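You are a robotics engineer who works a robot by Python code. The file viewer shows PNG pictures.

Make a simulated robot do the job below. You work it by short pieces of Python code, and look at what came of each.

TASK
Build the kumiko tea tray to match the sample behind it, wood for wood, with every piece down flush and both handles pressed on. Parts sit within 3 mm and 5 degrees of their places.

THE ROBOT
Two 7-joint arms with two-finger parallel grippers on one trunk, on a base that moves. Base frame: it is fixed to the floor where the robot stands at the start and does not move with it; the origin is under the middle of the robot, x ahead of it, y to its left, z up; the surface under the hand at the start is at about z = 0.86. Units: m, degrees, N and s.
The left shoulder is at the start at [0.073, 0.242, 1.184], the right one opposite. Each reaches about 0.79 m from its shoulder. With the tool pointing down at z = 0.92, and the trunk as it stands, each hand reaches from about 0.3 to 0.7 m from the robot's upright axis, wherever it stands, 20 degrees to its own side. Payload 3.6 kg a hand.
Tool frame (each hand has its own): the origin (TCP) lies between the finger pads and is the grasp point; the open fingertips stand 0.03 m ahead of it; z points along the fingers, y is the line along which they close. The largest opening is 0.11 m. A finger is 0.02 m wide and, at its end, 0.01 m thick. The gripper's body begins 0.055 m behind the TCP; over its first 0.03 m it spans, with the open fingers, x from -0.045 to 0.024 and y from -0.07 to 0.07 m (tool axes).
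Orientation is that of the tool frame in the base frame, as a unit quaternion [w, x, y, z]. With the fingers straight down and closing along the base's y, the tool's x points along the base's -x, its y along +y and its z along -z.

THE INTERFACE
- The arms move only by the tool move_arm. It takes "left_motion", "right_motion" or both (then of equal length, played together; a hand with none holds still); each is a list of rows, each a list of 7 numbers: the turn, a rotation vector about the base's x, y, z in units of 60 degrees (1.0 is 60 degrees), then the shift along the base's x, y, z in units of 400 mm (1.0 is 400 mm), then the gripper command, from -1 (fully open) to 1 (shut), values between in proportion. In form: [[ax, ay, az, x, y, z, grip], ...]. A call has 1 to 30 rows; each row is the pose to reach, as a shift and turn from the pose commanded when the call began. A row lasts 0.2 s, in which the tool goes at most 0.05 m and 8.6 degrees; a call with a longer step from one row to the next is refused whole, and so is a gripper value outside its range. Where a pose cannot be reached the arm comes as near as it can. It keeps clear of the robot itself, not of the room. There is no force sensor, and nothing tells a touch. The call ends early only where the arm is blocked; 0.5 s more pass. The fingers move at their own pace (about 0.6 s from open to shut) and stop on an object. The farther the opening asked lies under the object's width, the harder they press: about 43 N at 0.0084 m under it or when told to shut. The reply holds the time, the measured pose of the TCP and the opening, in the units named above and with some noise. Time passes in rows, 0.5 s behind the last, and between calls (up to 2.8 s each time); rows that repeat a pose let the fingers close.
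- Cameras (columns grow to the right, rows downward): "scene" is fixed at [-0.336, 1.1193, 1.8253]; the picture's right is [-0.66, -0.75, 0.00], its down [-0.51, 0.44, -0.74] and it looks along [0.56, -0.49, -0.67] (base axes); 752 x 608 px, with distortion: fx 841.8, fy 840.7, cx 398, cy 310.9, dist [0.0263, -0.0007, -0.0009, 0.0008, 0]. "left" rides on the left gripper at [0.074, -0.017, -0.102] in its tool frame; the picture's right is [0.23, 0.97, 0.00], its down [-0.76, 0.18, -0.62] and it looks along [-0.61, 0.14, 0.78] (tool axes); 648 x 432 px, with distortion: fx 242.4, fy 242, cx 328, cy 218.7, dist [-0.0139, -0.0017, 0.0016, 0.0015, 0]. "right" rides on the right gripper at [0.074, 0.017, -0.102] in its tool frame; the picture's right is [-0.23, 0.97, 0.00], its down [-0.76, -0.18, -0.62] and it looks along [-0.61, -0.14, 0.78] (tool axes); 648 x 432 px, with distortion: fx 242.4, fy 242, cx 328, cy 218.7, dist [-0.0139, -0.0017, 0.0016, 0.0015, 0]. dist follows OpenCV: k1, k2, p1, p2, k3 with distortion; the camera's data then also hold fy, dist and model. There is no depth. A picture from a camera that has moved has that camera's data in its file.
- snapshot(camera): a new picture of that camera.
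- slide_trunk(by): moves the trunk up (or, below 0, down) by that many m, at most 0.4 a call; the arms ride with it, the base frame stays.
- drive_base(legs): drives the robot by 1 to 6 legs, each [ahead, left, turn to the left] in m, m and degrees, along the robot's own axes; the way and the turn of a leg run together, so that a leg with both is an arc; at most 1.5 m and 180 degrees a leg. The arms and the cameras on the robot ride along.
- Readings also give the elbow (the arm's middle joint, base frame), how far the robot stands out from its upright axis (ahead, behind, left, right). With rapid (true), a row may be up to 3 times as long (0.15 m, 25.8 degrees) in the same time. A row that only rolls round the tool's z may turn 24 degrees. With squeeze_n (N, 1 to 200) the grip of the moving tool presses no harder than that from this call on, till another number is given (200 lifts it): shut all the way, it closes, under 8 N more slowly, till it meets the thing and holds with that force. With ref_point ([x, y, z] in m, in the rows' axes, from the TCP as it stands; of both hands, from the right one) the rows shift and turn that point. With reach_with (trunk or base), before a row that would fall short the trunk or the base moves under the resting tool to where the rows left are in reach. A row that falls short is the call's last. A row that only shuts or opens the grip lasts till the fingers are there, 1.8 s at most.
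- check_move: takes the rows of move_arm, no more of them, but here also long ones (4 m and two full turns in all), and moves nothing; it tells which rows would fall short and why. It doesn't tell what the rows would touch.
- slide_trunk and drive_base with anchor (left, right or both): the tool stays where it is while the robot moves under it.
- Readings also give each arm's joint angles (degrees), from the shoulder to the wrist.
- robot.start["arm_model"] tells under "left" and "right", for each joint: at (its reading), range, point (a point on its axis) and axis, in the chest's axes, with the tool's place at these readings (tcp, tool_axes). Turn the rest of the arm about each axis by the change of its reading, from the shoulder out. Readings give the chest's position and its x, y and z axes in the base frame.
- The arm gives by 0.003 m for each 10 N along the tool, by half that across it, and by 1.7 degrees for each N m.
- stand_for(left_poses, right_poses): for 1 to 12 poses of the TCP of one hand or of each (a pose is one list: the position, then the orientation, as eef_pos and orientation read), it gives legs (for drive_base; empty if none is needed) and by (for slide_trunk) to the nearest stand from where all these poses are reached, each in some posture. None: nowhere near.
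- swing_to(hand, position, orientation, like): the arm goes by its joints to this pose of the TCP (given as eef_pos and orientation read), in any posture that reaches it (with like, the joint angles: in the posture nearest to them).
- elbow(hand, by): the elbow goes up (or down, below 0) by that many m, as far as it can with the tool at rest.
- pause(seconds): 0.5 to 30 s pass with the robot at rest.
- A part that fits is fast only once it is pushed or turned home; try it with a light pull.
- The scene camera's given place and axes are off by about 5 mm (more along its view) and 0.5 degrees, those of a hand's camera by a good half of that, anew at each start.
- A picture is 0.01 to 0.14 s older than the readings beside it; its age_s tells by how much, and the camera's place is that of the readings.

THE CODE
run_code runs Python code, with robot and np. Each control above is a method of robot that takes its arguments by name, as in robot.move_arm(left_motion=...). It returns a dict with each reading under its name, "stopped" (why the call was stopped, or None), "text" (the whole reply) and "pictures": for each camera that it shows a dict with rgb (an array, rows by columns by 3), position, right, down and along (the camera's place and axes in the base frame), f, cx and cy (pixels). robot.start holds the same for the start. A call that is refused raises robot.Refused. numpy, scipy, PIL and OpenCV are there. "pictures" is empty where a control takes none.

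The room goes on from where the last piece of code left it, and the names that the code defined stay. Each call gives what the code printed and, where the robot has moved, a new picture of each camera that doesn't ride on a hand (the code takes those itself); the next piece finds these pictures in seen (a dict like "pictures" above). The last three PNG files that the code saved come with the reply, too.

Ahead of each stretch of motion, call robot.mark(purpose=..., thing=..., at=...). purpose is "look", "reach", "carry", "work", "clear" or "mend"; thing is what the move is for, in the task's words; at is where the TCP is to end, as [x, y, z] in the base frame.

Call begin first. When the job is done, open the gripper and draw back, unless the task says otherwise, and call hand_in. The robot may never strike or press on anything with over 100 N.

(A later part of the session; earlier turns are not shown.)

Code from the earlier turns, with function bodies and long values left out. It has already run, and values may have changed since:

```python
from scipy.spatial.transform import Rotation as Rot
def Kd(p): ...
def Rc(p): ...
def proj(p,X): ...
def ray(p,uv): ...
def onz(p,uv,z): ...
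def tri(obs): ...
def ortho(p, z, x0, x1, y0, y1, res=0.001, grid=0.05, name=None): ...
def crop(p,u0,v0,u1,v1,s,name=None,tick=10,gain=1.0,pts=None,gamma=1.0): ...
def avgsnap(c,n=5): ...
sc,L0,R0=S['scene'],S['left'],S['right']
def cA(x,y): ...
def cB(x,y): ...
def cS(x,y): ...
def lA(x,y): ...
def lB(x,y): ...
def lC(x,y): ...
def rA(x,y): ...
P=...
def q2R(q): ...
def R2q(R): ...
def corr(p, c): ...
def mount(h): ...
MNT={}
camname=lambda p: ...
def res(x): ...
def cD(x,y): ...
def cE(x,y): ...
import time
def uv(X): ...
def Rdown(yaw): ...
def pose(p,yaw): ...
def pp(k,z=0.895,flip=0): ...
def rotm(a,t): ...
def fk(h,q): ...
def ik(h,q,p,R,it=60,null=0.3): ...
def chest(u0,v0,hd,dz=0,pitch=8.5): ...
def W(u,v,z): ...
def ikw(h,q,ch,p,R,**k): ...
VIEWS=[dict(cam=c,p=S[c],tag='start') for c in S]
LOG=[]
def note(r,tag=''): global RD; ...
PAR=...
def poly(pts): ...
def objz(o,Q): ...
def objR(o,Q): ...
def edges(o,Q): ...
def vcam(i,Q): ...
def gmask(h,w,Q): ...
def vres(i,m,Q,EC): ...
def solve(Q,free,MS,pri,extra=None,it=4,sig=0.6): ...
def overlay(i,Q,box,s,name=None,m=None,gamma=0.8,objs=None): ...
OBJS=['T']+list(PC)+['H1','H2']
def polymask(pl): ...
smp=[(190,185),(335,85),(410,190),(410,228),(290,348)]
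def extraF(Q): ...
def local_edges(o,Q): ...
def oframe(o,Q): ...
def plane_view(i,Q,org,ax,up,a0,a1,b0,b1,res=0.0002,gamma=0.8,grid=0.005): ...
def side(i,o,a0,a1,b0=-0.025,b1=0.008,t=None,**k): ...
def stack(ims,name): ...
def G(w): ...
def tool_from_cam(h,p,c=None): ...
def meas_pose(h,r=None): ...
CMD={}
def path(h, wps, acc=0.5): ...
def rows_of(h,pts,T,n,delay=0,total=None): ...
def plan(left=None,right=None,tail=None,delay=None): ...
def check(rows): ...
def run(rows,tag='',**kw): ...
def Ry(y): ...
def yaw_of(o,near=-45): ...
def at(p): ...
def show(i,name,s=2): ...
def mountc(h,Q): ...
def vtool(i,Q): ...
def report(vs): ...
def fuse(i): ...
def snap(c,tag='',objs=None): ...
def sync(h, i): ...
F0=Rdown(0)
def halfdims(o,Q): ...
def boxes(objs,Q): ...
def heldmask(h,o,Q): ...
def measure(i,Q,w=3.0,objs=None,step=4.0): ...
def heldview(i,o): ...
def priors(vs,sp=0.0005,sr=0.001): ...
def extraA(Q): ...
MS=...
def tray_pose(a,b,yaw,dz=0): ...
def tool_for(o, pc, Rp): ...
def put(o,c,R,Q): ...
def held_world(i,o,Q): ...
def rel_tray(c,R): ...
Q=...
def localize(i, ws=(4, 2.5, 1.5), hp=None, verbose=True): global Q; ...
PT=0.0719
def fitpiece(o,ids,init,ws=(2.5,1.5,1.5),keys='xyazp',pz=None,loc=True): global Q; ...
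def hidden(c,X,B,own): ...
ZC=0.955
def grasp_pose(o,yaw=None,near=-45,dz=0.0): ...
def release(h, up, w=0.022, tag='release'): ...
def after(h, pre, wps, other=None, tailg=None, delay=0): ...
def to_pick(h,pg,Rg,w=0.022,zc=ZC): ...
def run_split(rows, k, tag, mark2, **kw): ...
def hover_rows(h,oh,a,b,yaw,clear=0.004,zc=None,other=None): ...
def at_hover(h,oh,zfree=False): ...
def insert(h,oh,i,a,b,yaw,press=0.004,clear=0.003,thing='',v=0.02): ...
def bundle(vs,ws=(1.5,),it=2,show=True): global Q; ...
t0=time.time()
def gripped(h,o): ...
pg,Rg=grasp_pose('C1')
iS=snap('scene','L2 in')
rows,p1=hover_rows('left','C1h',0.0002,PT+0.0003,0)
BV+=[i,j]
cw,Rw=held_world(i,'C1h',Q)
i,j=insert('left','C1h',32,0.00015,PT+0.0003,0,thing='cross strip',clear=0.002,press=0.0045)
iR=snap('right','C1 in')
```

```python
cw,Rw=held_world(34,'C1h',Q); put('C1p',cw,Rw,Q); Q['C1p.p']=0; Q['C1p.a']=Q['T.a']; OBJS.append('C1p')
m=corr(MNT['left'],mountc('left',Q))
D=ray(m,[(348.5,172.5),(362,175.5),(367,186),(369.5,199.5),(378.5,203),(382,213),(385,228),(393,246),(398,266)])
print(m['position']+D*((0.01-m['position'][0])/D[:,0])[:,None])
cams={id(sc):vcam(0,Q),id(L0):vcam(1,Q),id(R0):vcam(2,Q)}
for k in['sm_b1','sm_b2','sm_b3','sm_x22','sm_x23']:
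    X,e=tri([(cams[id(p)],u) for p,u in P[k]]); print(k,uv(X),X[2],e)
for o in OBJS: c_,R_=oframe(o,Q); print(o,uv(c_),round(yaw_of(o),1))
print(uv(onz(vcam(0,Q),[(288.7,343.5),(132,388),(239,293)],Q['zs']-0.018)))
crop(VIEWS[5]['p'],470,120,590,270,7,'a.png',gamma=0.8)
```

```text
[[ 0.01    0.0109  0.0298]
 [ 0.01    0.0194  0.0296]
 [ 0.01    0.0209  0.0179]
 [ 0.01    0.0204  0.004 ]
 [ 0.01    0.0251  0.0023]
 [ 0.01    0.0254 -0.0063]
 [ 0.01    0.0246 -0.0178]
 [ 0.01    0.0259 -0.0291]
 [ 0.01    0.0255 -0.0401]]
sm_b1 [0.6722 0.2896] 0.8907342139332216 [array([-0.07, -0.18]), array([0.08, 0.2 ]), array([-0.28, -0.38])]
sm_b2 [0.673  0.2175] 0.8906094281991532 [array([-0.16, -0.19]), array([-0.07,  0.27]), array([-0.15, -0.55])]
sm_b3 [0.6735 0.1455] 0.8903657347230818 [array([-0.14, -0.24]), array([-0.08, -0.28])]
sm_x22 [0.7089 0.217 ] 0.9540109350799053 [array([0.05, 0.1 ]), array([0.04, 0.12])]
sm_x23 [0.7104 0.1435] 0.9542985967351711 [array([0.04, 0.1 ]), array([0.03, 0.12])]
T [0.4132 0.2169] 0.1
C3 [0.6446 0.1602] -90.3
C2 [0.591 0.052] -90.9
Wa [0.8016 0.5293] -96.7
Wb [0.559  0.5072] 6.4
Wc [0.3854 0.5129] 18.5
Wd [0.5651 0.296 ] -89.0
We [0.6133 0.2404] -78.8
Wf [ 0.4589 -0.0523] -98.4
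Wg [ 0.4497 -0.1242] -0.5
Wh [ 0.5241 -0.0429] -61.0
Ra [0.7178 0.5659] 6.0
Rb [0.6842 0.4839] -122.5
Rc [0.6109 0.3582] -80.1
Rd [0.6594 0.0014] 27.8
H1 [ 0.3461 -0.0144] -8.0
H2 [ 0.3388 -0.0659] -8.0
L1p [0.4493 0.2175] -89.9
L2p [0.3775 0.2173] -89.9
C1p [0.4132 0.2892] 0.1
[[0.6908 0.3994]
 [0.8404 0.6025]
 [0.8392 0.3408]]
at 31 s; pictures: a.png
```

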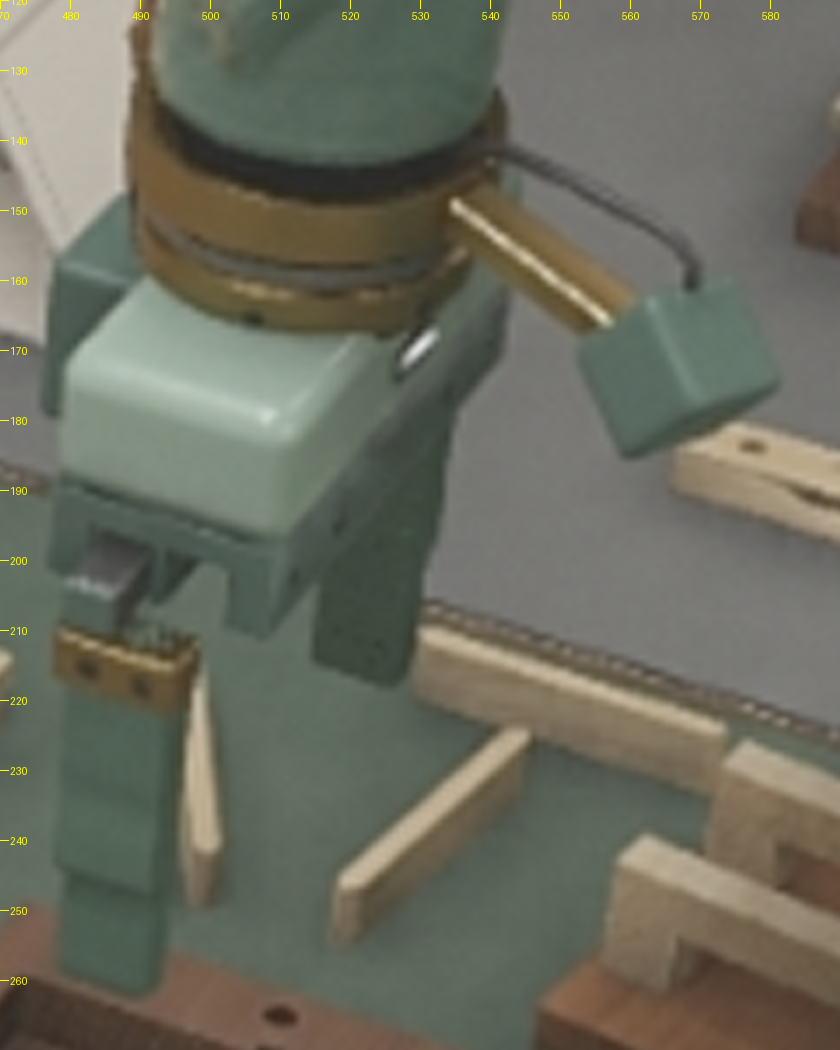

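```python
Z=np.array([0,0,1.]); Ta=Q['T.a']; Ut=np.array([np.cos(Ta),np.sin(Ta),0]); Vt=np.cross(Z,Ut)
SL=0.5*Ut+0.866*Z; SN=-0.866*Ut+0.5*Z; SC=W(0.7278,0.217,0.9852); RS=np.c_[SL,Vt,SN]
plane_view(0,Q,SC,-Vt,SL,-0.19,0.19,-0.14,0.14,res=0.0004,grid=0.036).save('a.png')
def world_boxes(skip=()):
    B=[('sample',SC-SN*0.013,RS,np.array([.1175,.1685,.013])),('board',SC-SN*0.031+SL*0.02,RS,np.array([.15,.185,.006])),
       ('shL',SC+Vt*.158+SN*.018,RS,np.array([.05,.007,.018])),('shR',SC-Vt*.158+SN*.018,RS,np.array([.05,.007,.018])),
       ('wall',W(0.9405,0.2,1.0),np.c_[Ut,Vt,Z],np.array([.1,2,1])),('table',W(0.54,0.2,Q['zs']-0.018-0.05),np.c_[Ut,Vt,Z],np.array([.3,.41,.05]))]
    c,R=oframe('T',Q); iu,iv,ou,ov=Q['iu'],Q['iv'],Q['ou'],Q['ov']
    for s in(1,-1):
        B+=[('rim',c+R@[s*(iu+ou)/2,0,-.013],R,np.array([(ou-iu)/2,ov,.013])),('rim',c+R@[0,s*(iv+ov)/2,-.013],R,np.array([ou,(ov-iv)/2,.013]))]
    B.append(('floor',c-Z*0.022,R,np.array([ou,ov,.004])))
    return B+[b for b in boxes([o for o in OBJS if o not in skip],Q) if b[0]!='Tb']
def boxpts(x,y,z,d=0.004):
    g=[np.linspace(a,b,max(2,int(abs(b-a)/d)+1)) for a,b in(x,y,z)]; I=np.stack(np.meshgrid(*[np.arange(len(k)) for k in g],indexing='ij'),-1).reshape(-1,3)
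    I=I[((I==0)|(I==[len(k)-1 for k in g])).any(1)]; return np.c_[g[0][I[:,0]],g[1][I[:,1]],g[2][I[:,2]]]
_body=np.vstack([boxpts((-.045,.024),(-.054,.054),(-.1,-.055),0.005),boxpts((-.04,.04),(-.04,.04),(-.2,-.1),0.01)])
def gpts(h,w):
    P_=[_body,boxpts((-.016,.016),(-.018,.018),(-.018,.016),0.008)+MNT[h]['position']+[0.008,0,-0.008]]
    for s in(1,-1): P_+=[boxpts((-.01,.01),(s*w/2,s*(w/2+.01)),(.003,.03)),boxpts((-.011,.011),(s*w/2,s*(w/2+.015)),(-.055,.003))]
    return np.vstack(P_)
def clearance(h,rows,skip=(),held=None,lim=0.012):
    B=world_boxes(skip); c=CMD[h]; best={}; v=np.vstack([np.r_[np.zeros(6),c['g']],rows[h]]); v=np.vstack([v,(v[1:]+v[:-1])/2])
    for r in v:
        p=c['p']+r[3:6]*0.4; R=Rot.from_rotvec(r[:3]*60,degrees=True).as_matrix()@c['R']; X=gpts(h,max(0.006,0.055*(1-r[6])))
        if held:
            L,t,H=halfdims(held,Q); ch,Rh=oframe(held,Q); X=np.vstack([X,(boxpts((-L,L),(-t,t),(-H,0))@Rh.T+ch)@F0])
        X=X@R.T+p
        for n,cen,Rb,hs in B:
            q=np.abs((X-cen)@Rb)-hs; d=(np.linalg.norm(np.maximum(q,0),axis=1)+np.minimum(q.max(1),0)).min()
            if d<best.get(n,lim): best[n]=d
    print('clear',h,{k:round(float(x)*1000,1) for k,x in best.items()}); return best
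pgL,RgL=grasp_pose('Wc',near=0); pgR,RgR=grasp_pose('C2',near=-90)
wr=[dict(p=np.r_[pgR[:2],ZC],R=RgR,g=G(0.022),r=0.03),dict(p=pgR,v=0.1)]
rows=after('left',release('left',0.0042),to_pick('left',pgL,RgL),other={'right':wr},tailg=1.0); rows['right'][-1,6]=1.0
check(rows); clearance('left',rows,('Wc','C1p')); clearance('right',rows,('C2',))
```

```text
check: 19 rows; every row is in reach
clear left {'table': 4.5, 'floor': -0.9}
clear right {'table': 4.5}
at 31 s; pictures: scene, a.png
```

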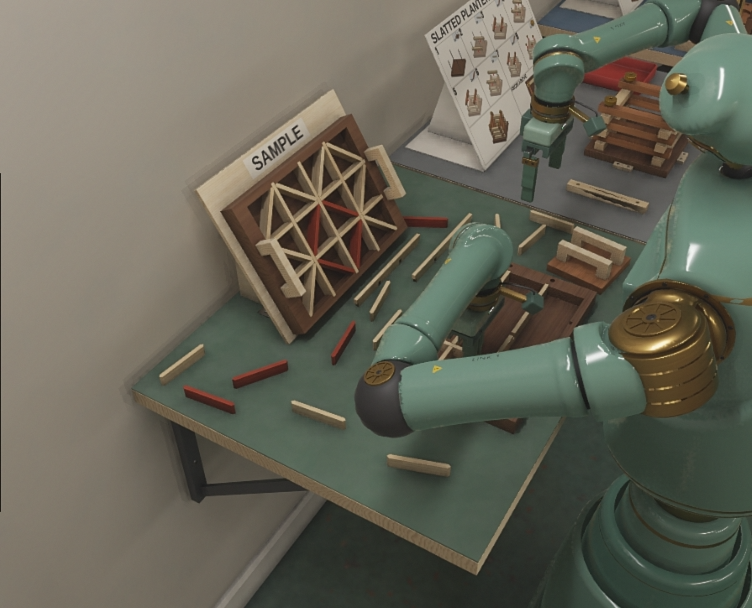

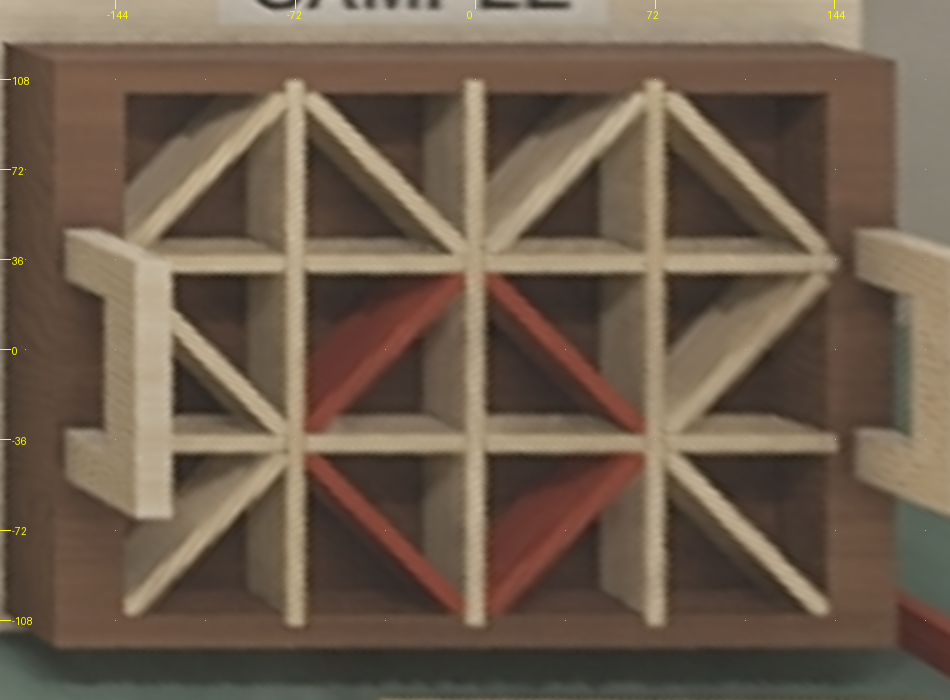

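```python
robot.mark(purpose='clear',thing='cross strip',at=at(np.r_[CMD['left']['p'][:2],ZC]))
r=run_split(rows,2,'toC2',dict(purpose='reach',thing='cross strip and light diagonal',at=at(pgR)))
iW,jW=gripped('left','Wc'); iC,jC=gripped('right','C2'); print(iW,jW,iC,jC)
stack([overlay(jW,Q,(260,40,420,220),4,None,MS[jW]),overlay(jC,Q,(240,0,400,200),4,None,MS[jC])],'a.png'); overlay(iC,Q,(0,0,648,300),2,'b.png',MS[iC])
```

```text
toC2/1 left t 32.2 uvz [0.4128 0.2897] 0.902 err mm [-0.7  0.3  0.8] deg [ 0.24 -0.06 -0.05] w 0.022 q [  74.   25.  -83.  119.  110. -120.  132.]
toC2/1 right t 32.2 uvz [ 0.4491 -0.0322] 1.0413 err mm [-0.7 -0.7  0.7] deg [-0.04 -0.14 -0.07] w 0.1098 q [ 126.   60. -112.  124. -110.  101. -150.]
toC2/2 left t 36.3 uvz [0.3851 0.5127] 0.8977 err mm [-0.2 -0.2  3.3] deg [0.11 0.04 0.11] w 0.0 q [  63.   70.  -73.  134.  103. -104.  114.]
toC2/2 right t 36.3 uvz [0.5904 0.0534] 0.8951 err mm [-1.   1.2  0.7] deg [-0.25  0.04 -0.42] w 0.0058 q [  95.   31. -104.   84. -117.   89.  -62.]
loc {37: (175, 0.11), 38: (0, None)} dv [ 0.3 -0.6 -0.1  0.   1.  -0.9] sd [0.19 0.24 0.22 0.87 0.81 0.91] {'Wch.x': 0.54, 'Wch.y': 0.0, 'Wch.a': 0.0}
as it lay, in hand (mm) [  0.54  -0.17 -19.43]
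loc {39: (451, 0.11), 40: (61, 0.04)} dv [-0.2  0.   0.1  2.1  3.2  0.6] sd [0.09 0.09 0.07 0.55 0.54 0.31] {'C2h.x': 0.79, 'C2h.y': -0.21, 'C2h.a': 2.32}
as it lay, in hand (mm) [  0.77  -0.1  -17.31]
37 38 39 40
at 36 s; pictures: scene, a.png, b.png
```

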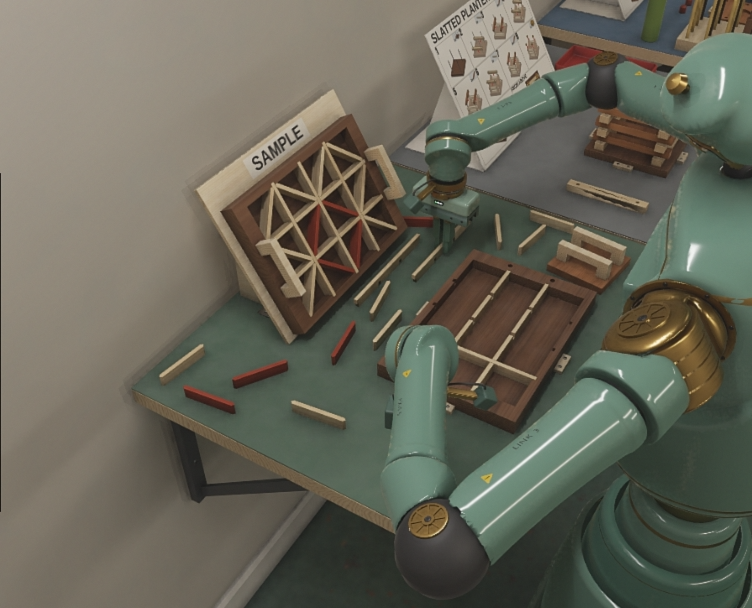

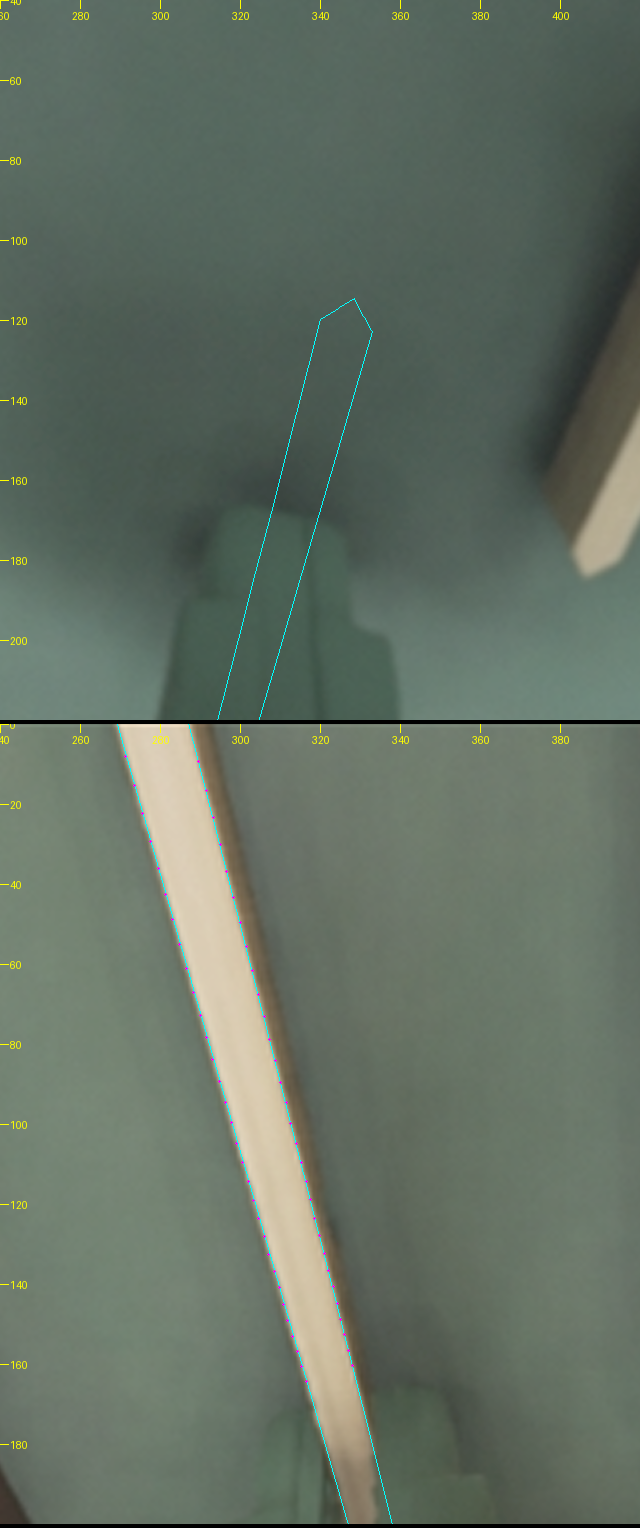

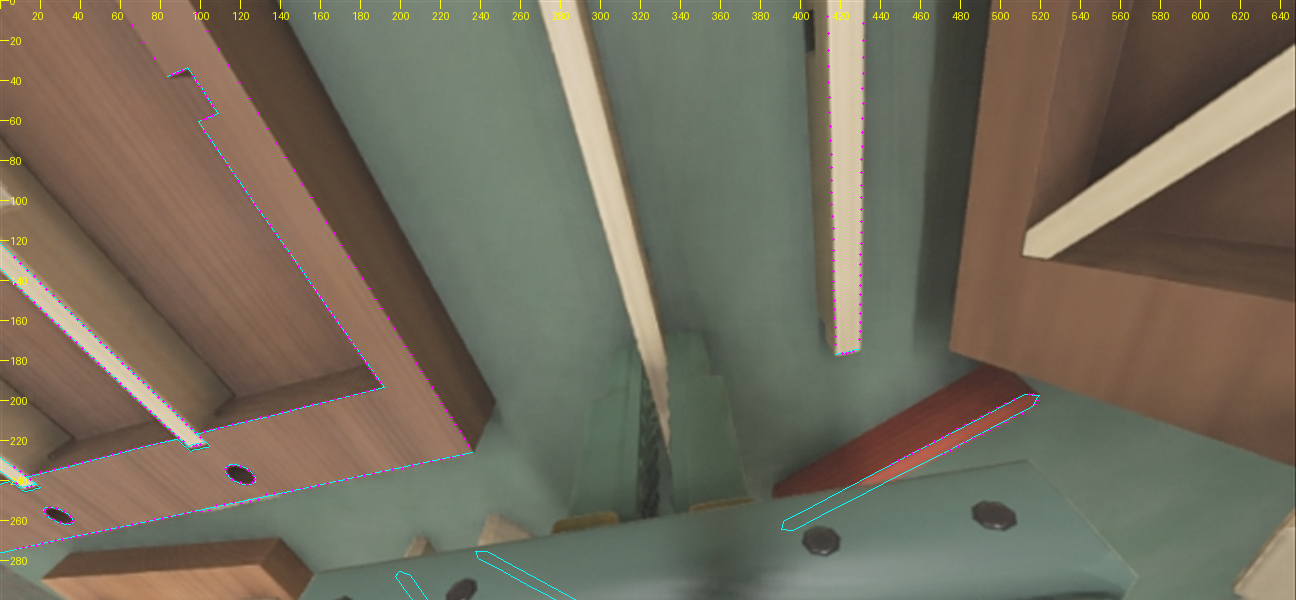

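```python
print(LOG[-1][1]['text'])
print(np.round(np.c_[rows['left'][:,2]*60,uv(rows['left'][:,3:6]*0.4),rows['left'][:,5]*0.4,rows['left'][:,6]],4))
VIEWS[37]['held']=None
overlay(37,Q,(0,0,648,432),2,'a.png',objs=OBJS+['Wc']); iS=snap('scene','miss'); crop(VIEWS[iS]['p'],340,320,540,560,5,'b.png',gamma=0.7)
```

```text
clock: 36.3
left_eef_pos: [0.2004, 0.6091, 0.8977]
left_orientation: [0.0, -0.32, 0.948, 0.001]
left_width: 0.0
left_joint angles: [63.4, 70.4, -73.4, 134.3, 102.9, -104.1, 114.0]
left_elbow: [-0.0248, 0.7903, 1.1156]
right_eef_pos: [0.5421, 0.2399, 0.8951]
right_orientation: [0.001, 0.592, 0.806, -0.002]
right_width: 0.0058
right_joint angles: [95.4, 31.3, -103.9, 83.6, -117.0, 88.8, -62.2]
right_elbow: [0.4269, -0.014, 1.1641]
left joints allow a turn about the tool's z of: [290.0, -60.0]
right joints allow a turn about the tool's z of: [260.0, -110.0]
trunk travel left (down, up): [-0.3, 0.463]
robot x, y, heading: [-0.0293, 0.2285, 18.7]
stands out: [0.601, 0.284, 0.593, 0.453]
chest position: [0.0209, 0.2492, 1.1881]
chest axes: [[0.9365, 0.3185, -0.1467], [-0.322, 0.9468, -0.0001], [0.1388, 0.0473, 0.9892]]
[[ 0.      0.      0.      0.0042  1.    ]
 [ 0.      0.      0.      0.0042  0.6   ]
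 [ 0.      0.      0.      0.0179  0.6   ]
 [ 0.4578 -0.0007  0.0056  0.0483  0.6   ]
 [ 3.1711 -0.0048  0.0386  0.058   0.6   ]
 [ 6.8736 -0.0104  0.0836  0.058   0.6   ]
 [10.6614 -0.0162  0.1297  0.058   0.6   ]
 [14.4462 -0.0219  0.1758  0.058   0.6   ]
 [17.4958 -0.0266  0.2129  0.0533  0.6   ]
 [18.3828 -0.0279  0.2237  0.0297  0.6   ]
 [18.3864 -0.0279  0.2237  0.0099  0.6   ]
 [18.3864 -0.0279  0.2237 -0.0026  0.6   ]
 [18.3864 -0.0279  0.2237 -0.0026  0.6   ]
 [18.3864 -0.0279  0.2237 -0.0026  0.6   ]
 [18.3864 -0.0279  0.2237 -0.0026  0.6   ]
 [18.3864 -0.0279  0.2237 -0.0026  0.6   ]
 [18.3864 -0.0279  0.2237 -0.0026  0.6   ]
 [18.3864 -0.0279  0.2237 -0.0026  0.6   ]
 [18.3864 -0.0279  0.2237 -0.0026  1.    ]]
at 36 s; pictures: a.png, b.png
```

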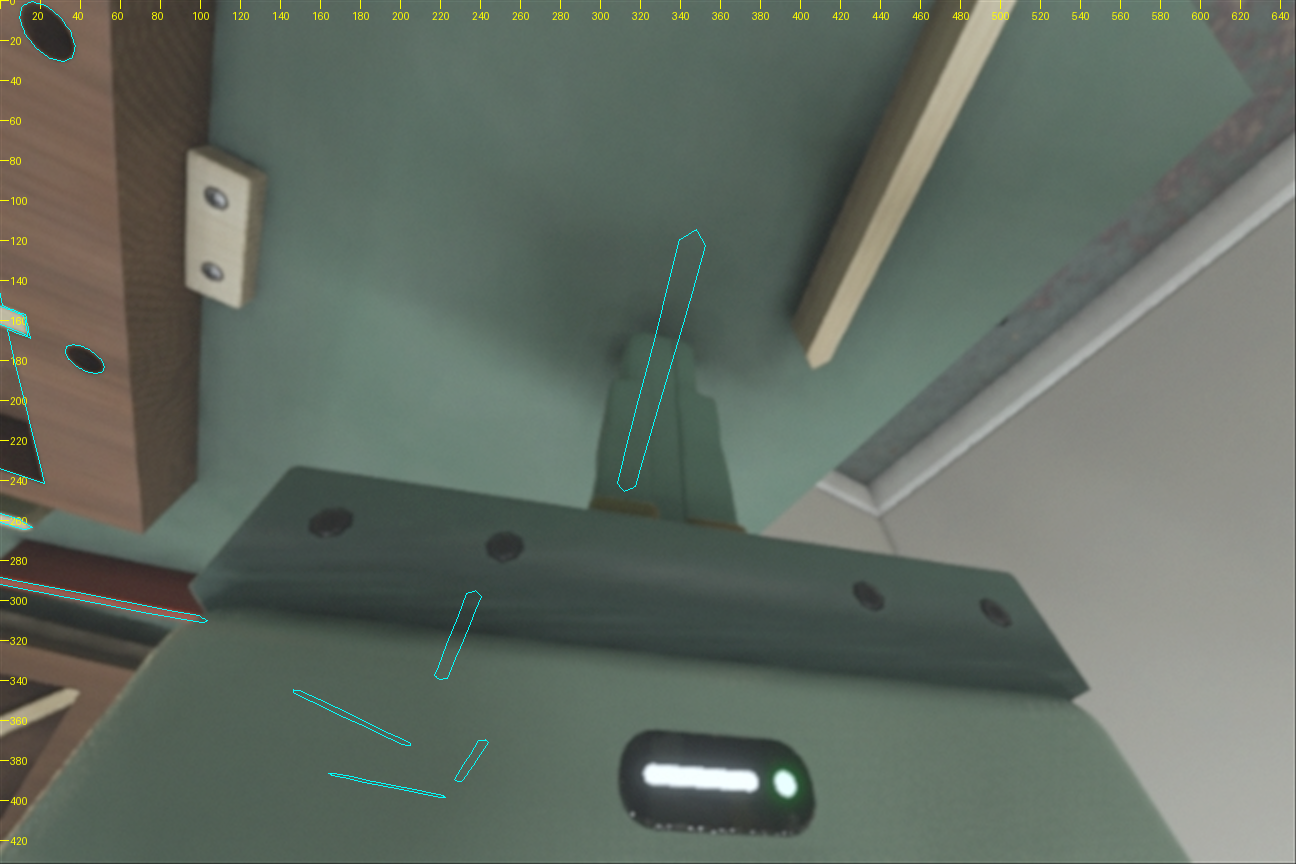

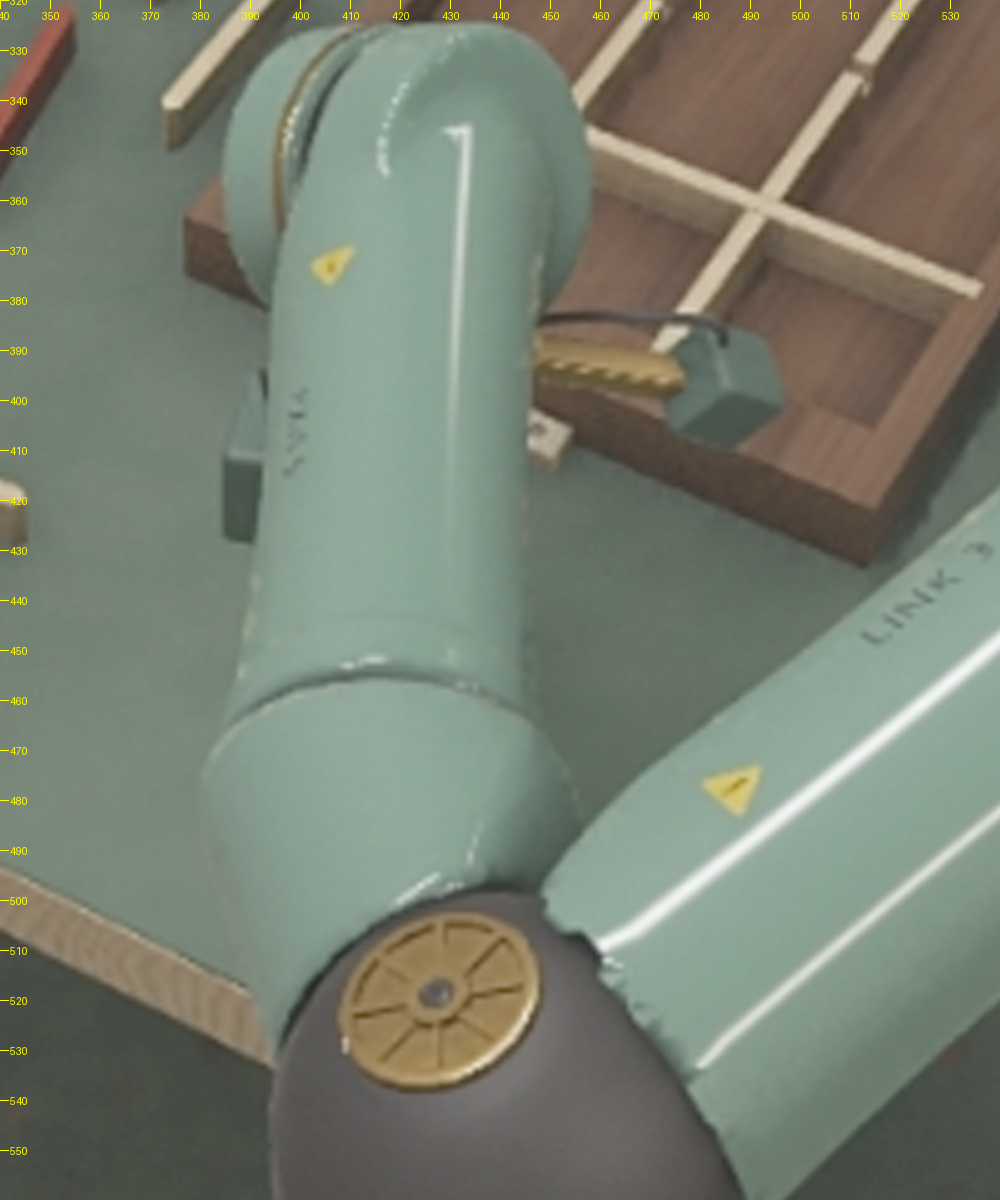

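```python
cam=vcam(37,Q); A,B=onz(cam,[(407.5,184),(498,2)],Q['zs']); d=(B-A)/np.linalg.norm(B-A); c_=A+d*Q['Ld']; print(uv(A),uv(B),uv(c_))
Q['Wc0.x'],Q['Wc0.y'],Q['Wc0.a']=Q['Wc.x'],Q['Wc.y'],Q['Wc.a']
Q['Wk.x'],Q['Wk.y'],Q['Wk.a']=c_[0],c_[1],np.arctan2(d[1],d[0])
VIEWS[37]['objs'].append('Wk'); OBJS.append('Wk'); VIEWS[37]['tag']='miss'; VIEWS[38]['pseudo']=-1
for k in('Wk.x','Wk.y','Wk.a'): PAR[k]=Q[k]
for w in(3,1.5):
    MS[37]=measure(37,Q,w); Q,sd,r0=solve(Q,['Wk.x','Wk.y','Wk.a'],{37:MS[37]},{})
print(uv(oframe('Wk',Q)[0]),yaw_of('Wk',0))
stack([side(37,'Wk',-0.06,0.06,res=0.0001),side(19,'Wb',-0.06,0.06,res=0.0001),side(28,'Wc',-0.06,0.06,res=0.0001),side(13,'We',-0.06,0.06,res=0.0001)],'a.png')
overlay(37,Q,(370,0,530,200),6,'b.png',MS[37])
```

```text
[0.356  0.5494] [0.2785 0.5231] [0.3131 0.5348]
[0.3133 0.5344] 18.40598241514172
at 36 s; pictures: a.png, b.png
```

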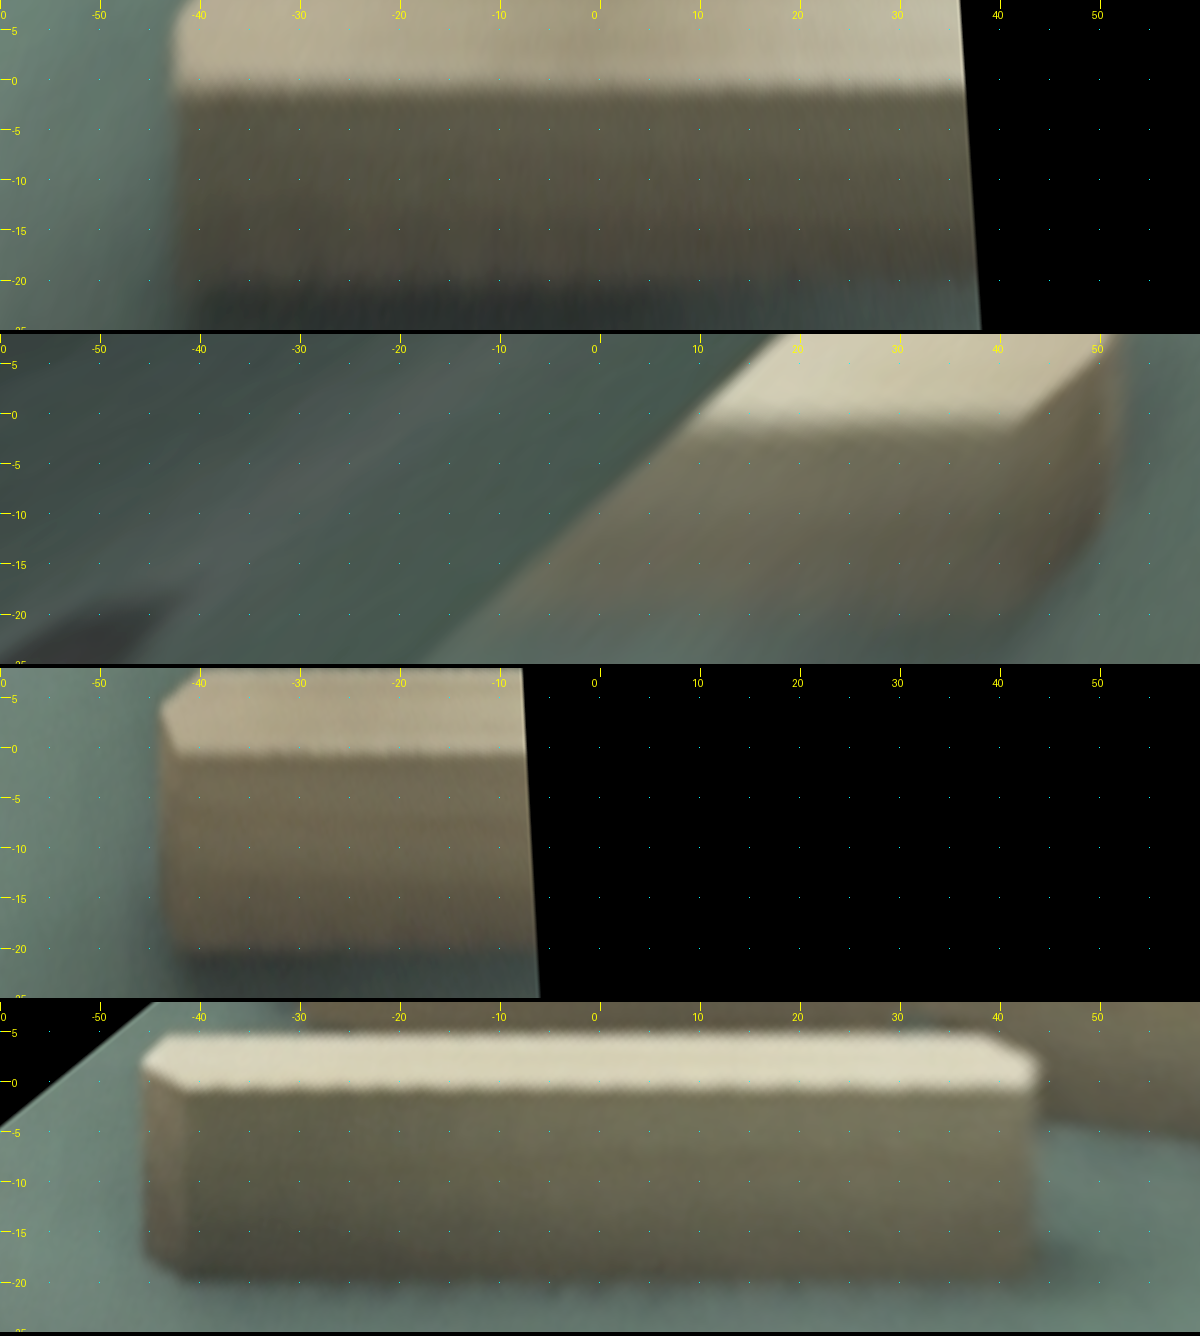

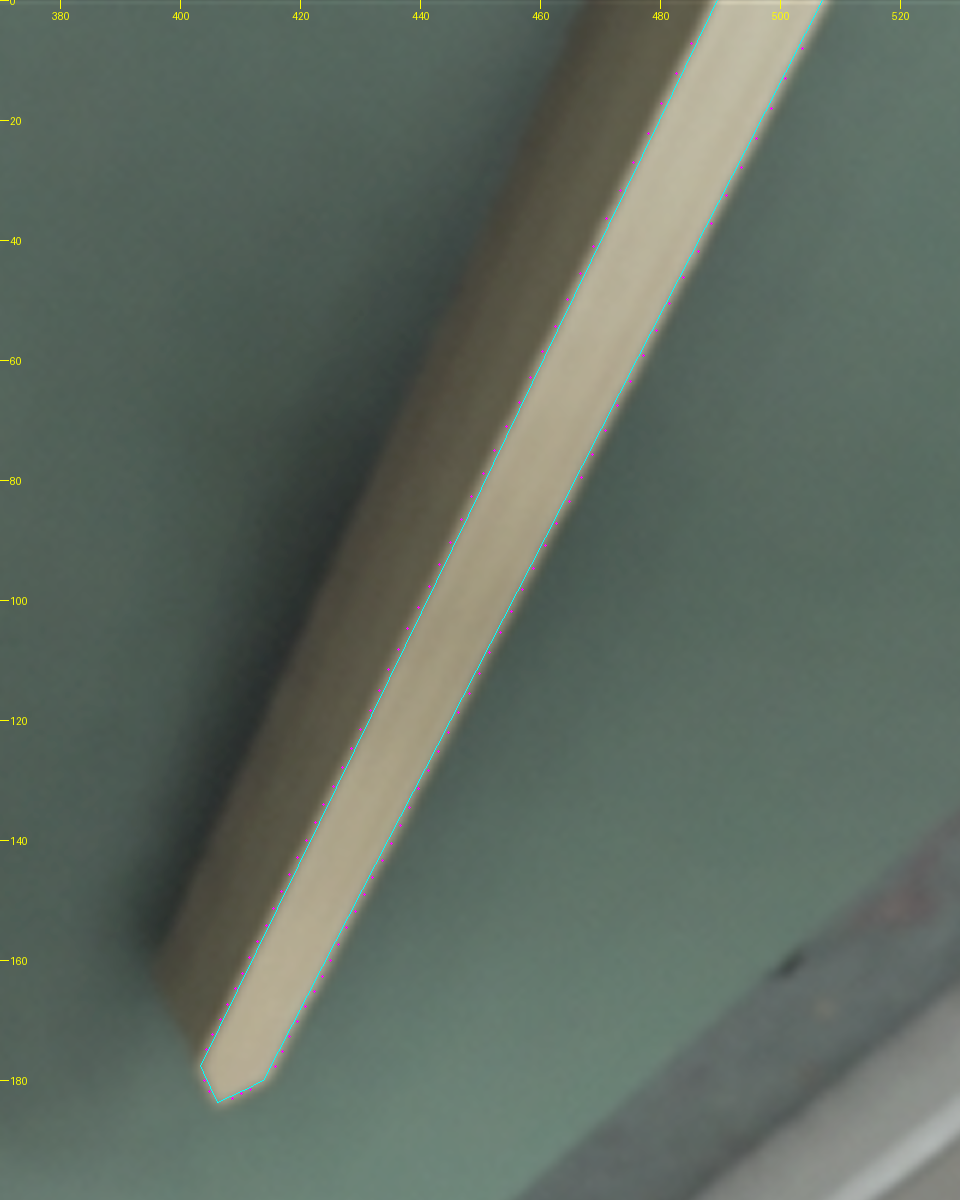

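```python
def grasp_pose(o,yaw=None,near=-45,lean=0,roll=0,tip=0.0045,along=0.0):
    c,_=oframe(o,Q); R0_=Ry(yaw_of(o,near) if yaw is None else yaw)
    R=R0_@rotm(np.array([0,1.,0]),np.radians(lean))@rotm(np.array([1.,0,0]),np.radians(roll))
    c=c-R0_[:,0]*along; c[2]=Q['zs']-0.018+tip+0.01*abs(np.sin(np.radians(lean)))*0.5
    return c-0.03*R[:,2],R
def gripped(h,o):
    if o in OBJS: OBJS.remove(o)
    oh=o+'h'; i=snap(h,'grip'+o)
    def init():
        p,R=vtool(i,Q); c,Rp=oframe(o,Q); c=F0@R.T@(c-p); Rh=F0@R.T@Rp
        if Rh[0,0]<0: Rh=Rh@np.diag([-1,-1,1])
        put(oh,c,Rh,Q); Q[oh+'.y']=0.; Q[oh+'.a']=0.; return c
    init(); j=heldview(i,oh)
    if abs(Q[oh+'.p'])>0.05: VIEWS[i]['lean']=True
    localize(i,ws=(6,3),hp={oh+'.x':(Q[oh+'.x'],0.003),oh+'.y':(0,0.0003),oh+'.a':(0,0.005)},verbose=False)
    c=init()
    localize(i,ws=(3,1.5),hp={oh+'.x':(c[0],0.002),oh+'.y':(0,0.0003),oh+'.a':(0,0.005)})
    print('as it lay, in hand (mm)',np.round(c*1000,2),'pitch',round(np.degrees(Q[oh+'.p']),2)); return i,j
def look(h,o,ws=(6,3,1.5)):
    # picture from above piece o: the hand's pose, then the piece's
    global Q
    i=snap(h,'over'+o); VIEWS[i]['skip']=(o,); localize(i,ws=ws); VIEWS[i]['skip']=()
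    c0=oframe(o,Q)[0]; a0=Q[o+'.a']; Q2=dict(Q)
    for w in(5,2.5,1.5):
        m=measure(i,Q2,w,objs=[o])
        if not m: print('PIECE NOT FOUND'); return i,False
        Q2,sd,r0=solve(Q2,[o+'.x',o+'.y',o+'.a'],{i:m},{o+'.x':(c0[0],0.003),o+'.y':(c0[1],0.003),o+'.a':(a0,0.03)})
    d=(oframe(o,Q2)[0]-c0)*1000; n=len(m[o][0]); e=float(np.median(np.abs(r0[i])))
    print(o,'moved mm',np.round(d[:2],2),'deg',round(np.degrees(Q2[o+'.a']-a0),2),'n',n,'res',round(e,2))
    ok=n>=15 and e<0.35
    if ok and np.linalg.norm(d)>0.8: Q=Q2
    return i,ok
sync('left',37)
pg,Rg=grasp_pose('Wk',near=0,lean=15); ph=pg+[0,0,0.035]; p0=CMD['left']['p']
rows=plan(left=[dict(p=p0+[0,0,0.045],g=G(0.028),r=0.015,v=0.12),dict(p=ph+[0,0,0.008],R=Rg,r=0.006),dict(p=ph,v=0.08)])
check(rows); clearance('left',rows)
```

```text
sync left [-0.53 -0.21  2.93] [0.06 0.   0.05]
check: 6 rows; every row is in reach
clear left {'table': 7.4}
at 36 s; pictures: scene
```

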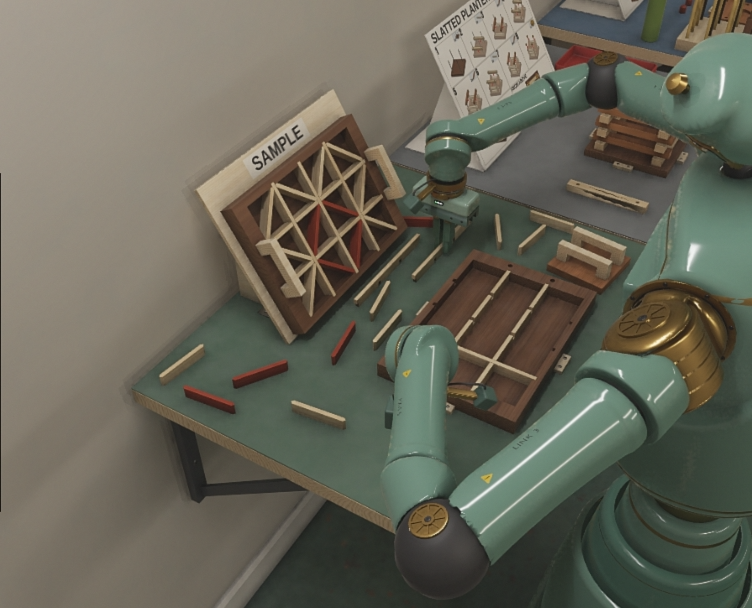

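```python
robot.mark(purpose='mend',thing='light diagonal',at=at(ph))
r=run(rows,'overWk')
i,ok=look('left','Wk'); report([i]); overlay(i,Q,(0,0,648,300),2,'a.png',MS[i])
iS=snap('scene','chk'); VIEWS[iS]['objs']=OBJS+['C2']
for j in range(6): Q.setdefault(f'v{iS}.{j}',0.)
overlay(iS,Q,(130,190,640,530),2.8,'b.png')
```

```text
overWk left t 37.9 uvz [0.3195 0.5391] 0.9303 err mm [-1.8  1.8  0.7] deg [ 0.02 -0.2   0.07] w 0.0277 q [  66.   82.  -72.  138.  124. -106.  107.]
loc {42: (175, 0.1)} dv [-0.8  0.3  0.   0.7  1.2 -1.7] sd [0.27 0.28 0.32 0.79 0.94 0.9 ] {}
Wk moved mm [-0.18  0.26] deg -0.03 n 65 res 0.24
42 left overWk | cam [-0.2  0.1 -0.4] [-0.01 -0.05 -0.14] | tcp [-0.9  0.4  0.2] [ 0.05 -0.03 -0.08] | cmd [ 0.9 -1.4 -0.5] [ 0.03  0.18 -0.15]
at 38 s; pictures: scene, a.png, b.png
```

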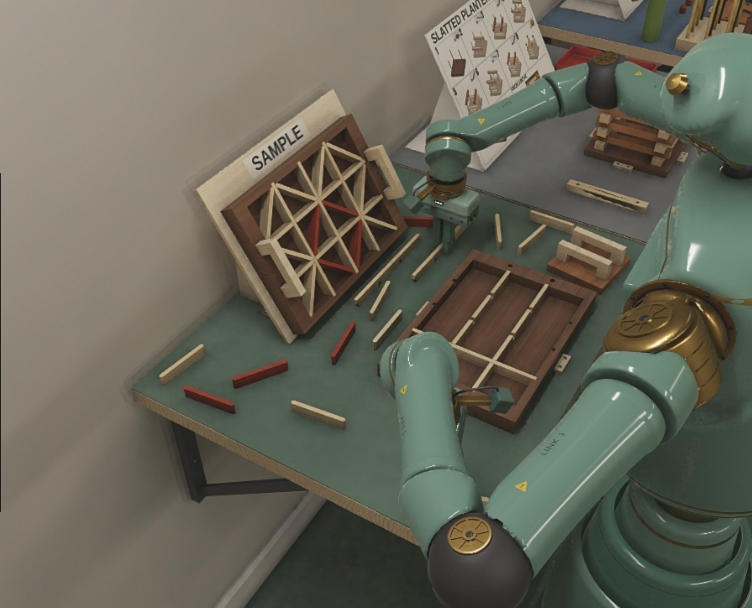

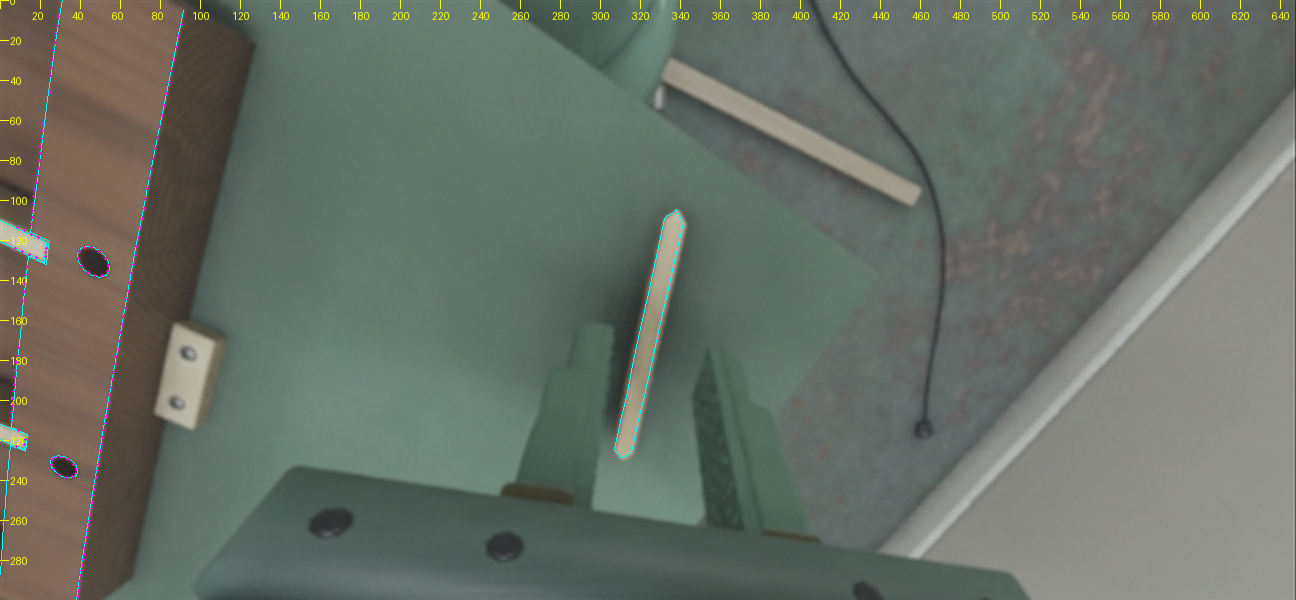

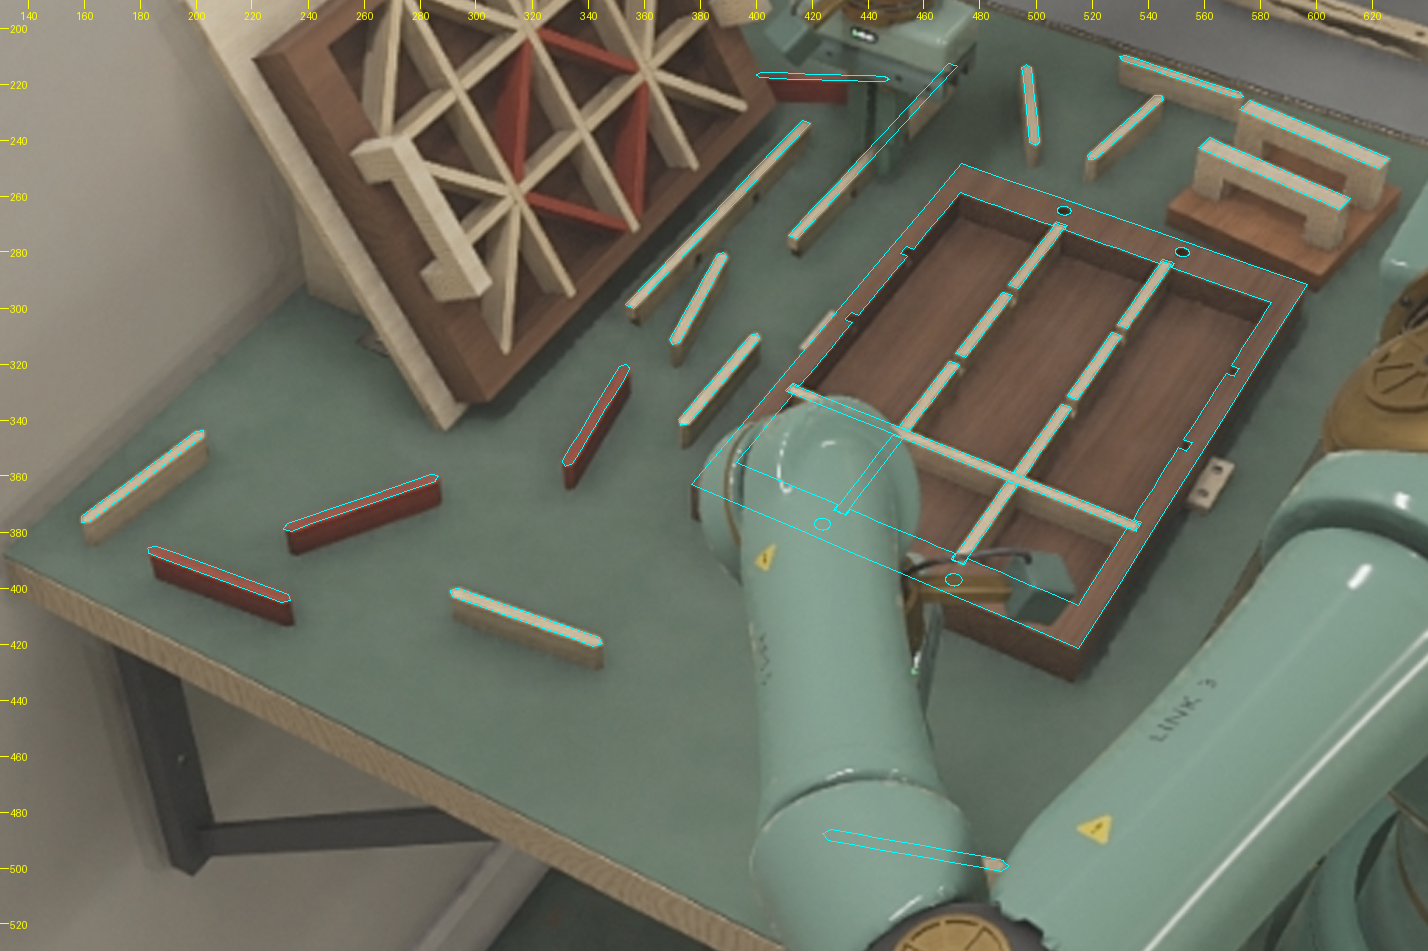

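```python
cam=vcam(42,Q); E=onz(cam,[(333,34),(458,98)],0.015); print(E,uv(E),np.linalg.norm(E[:,:2]-[-0.0293,0.2285],axis=1))
print('in first scene picture',proj(vcam(0,Q),E))
a=np.linspace(0,2*np.pi,200); pts=proj(cam,np.c_[-0.0293+0.284*np.cos(a),0.2285+0.284*np.sin(a),np.full(200,0.03)])
crop(VIEWS[42]['p'],250,0,480,140,6,'a.png',gamma=0.8,pts=pts)
```

```text
[[-0.1186  0.4336  0.015 ]
 [-0.3706  0.9094  0.015 ]] [[ 0.0266  0.4487]
 [-0.0595  0.9802]] [0.2237 0.7616]
in first scene picture [[ 583.9986  787.6309]
 [ 512.5136 1158.1724]]
at 38 s; pictures: a.png
```

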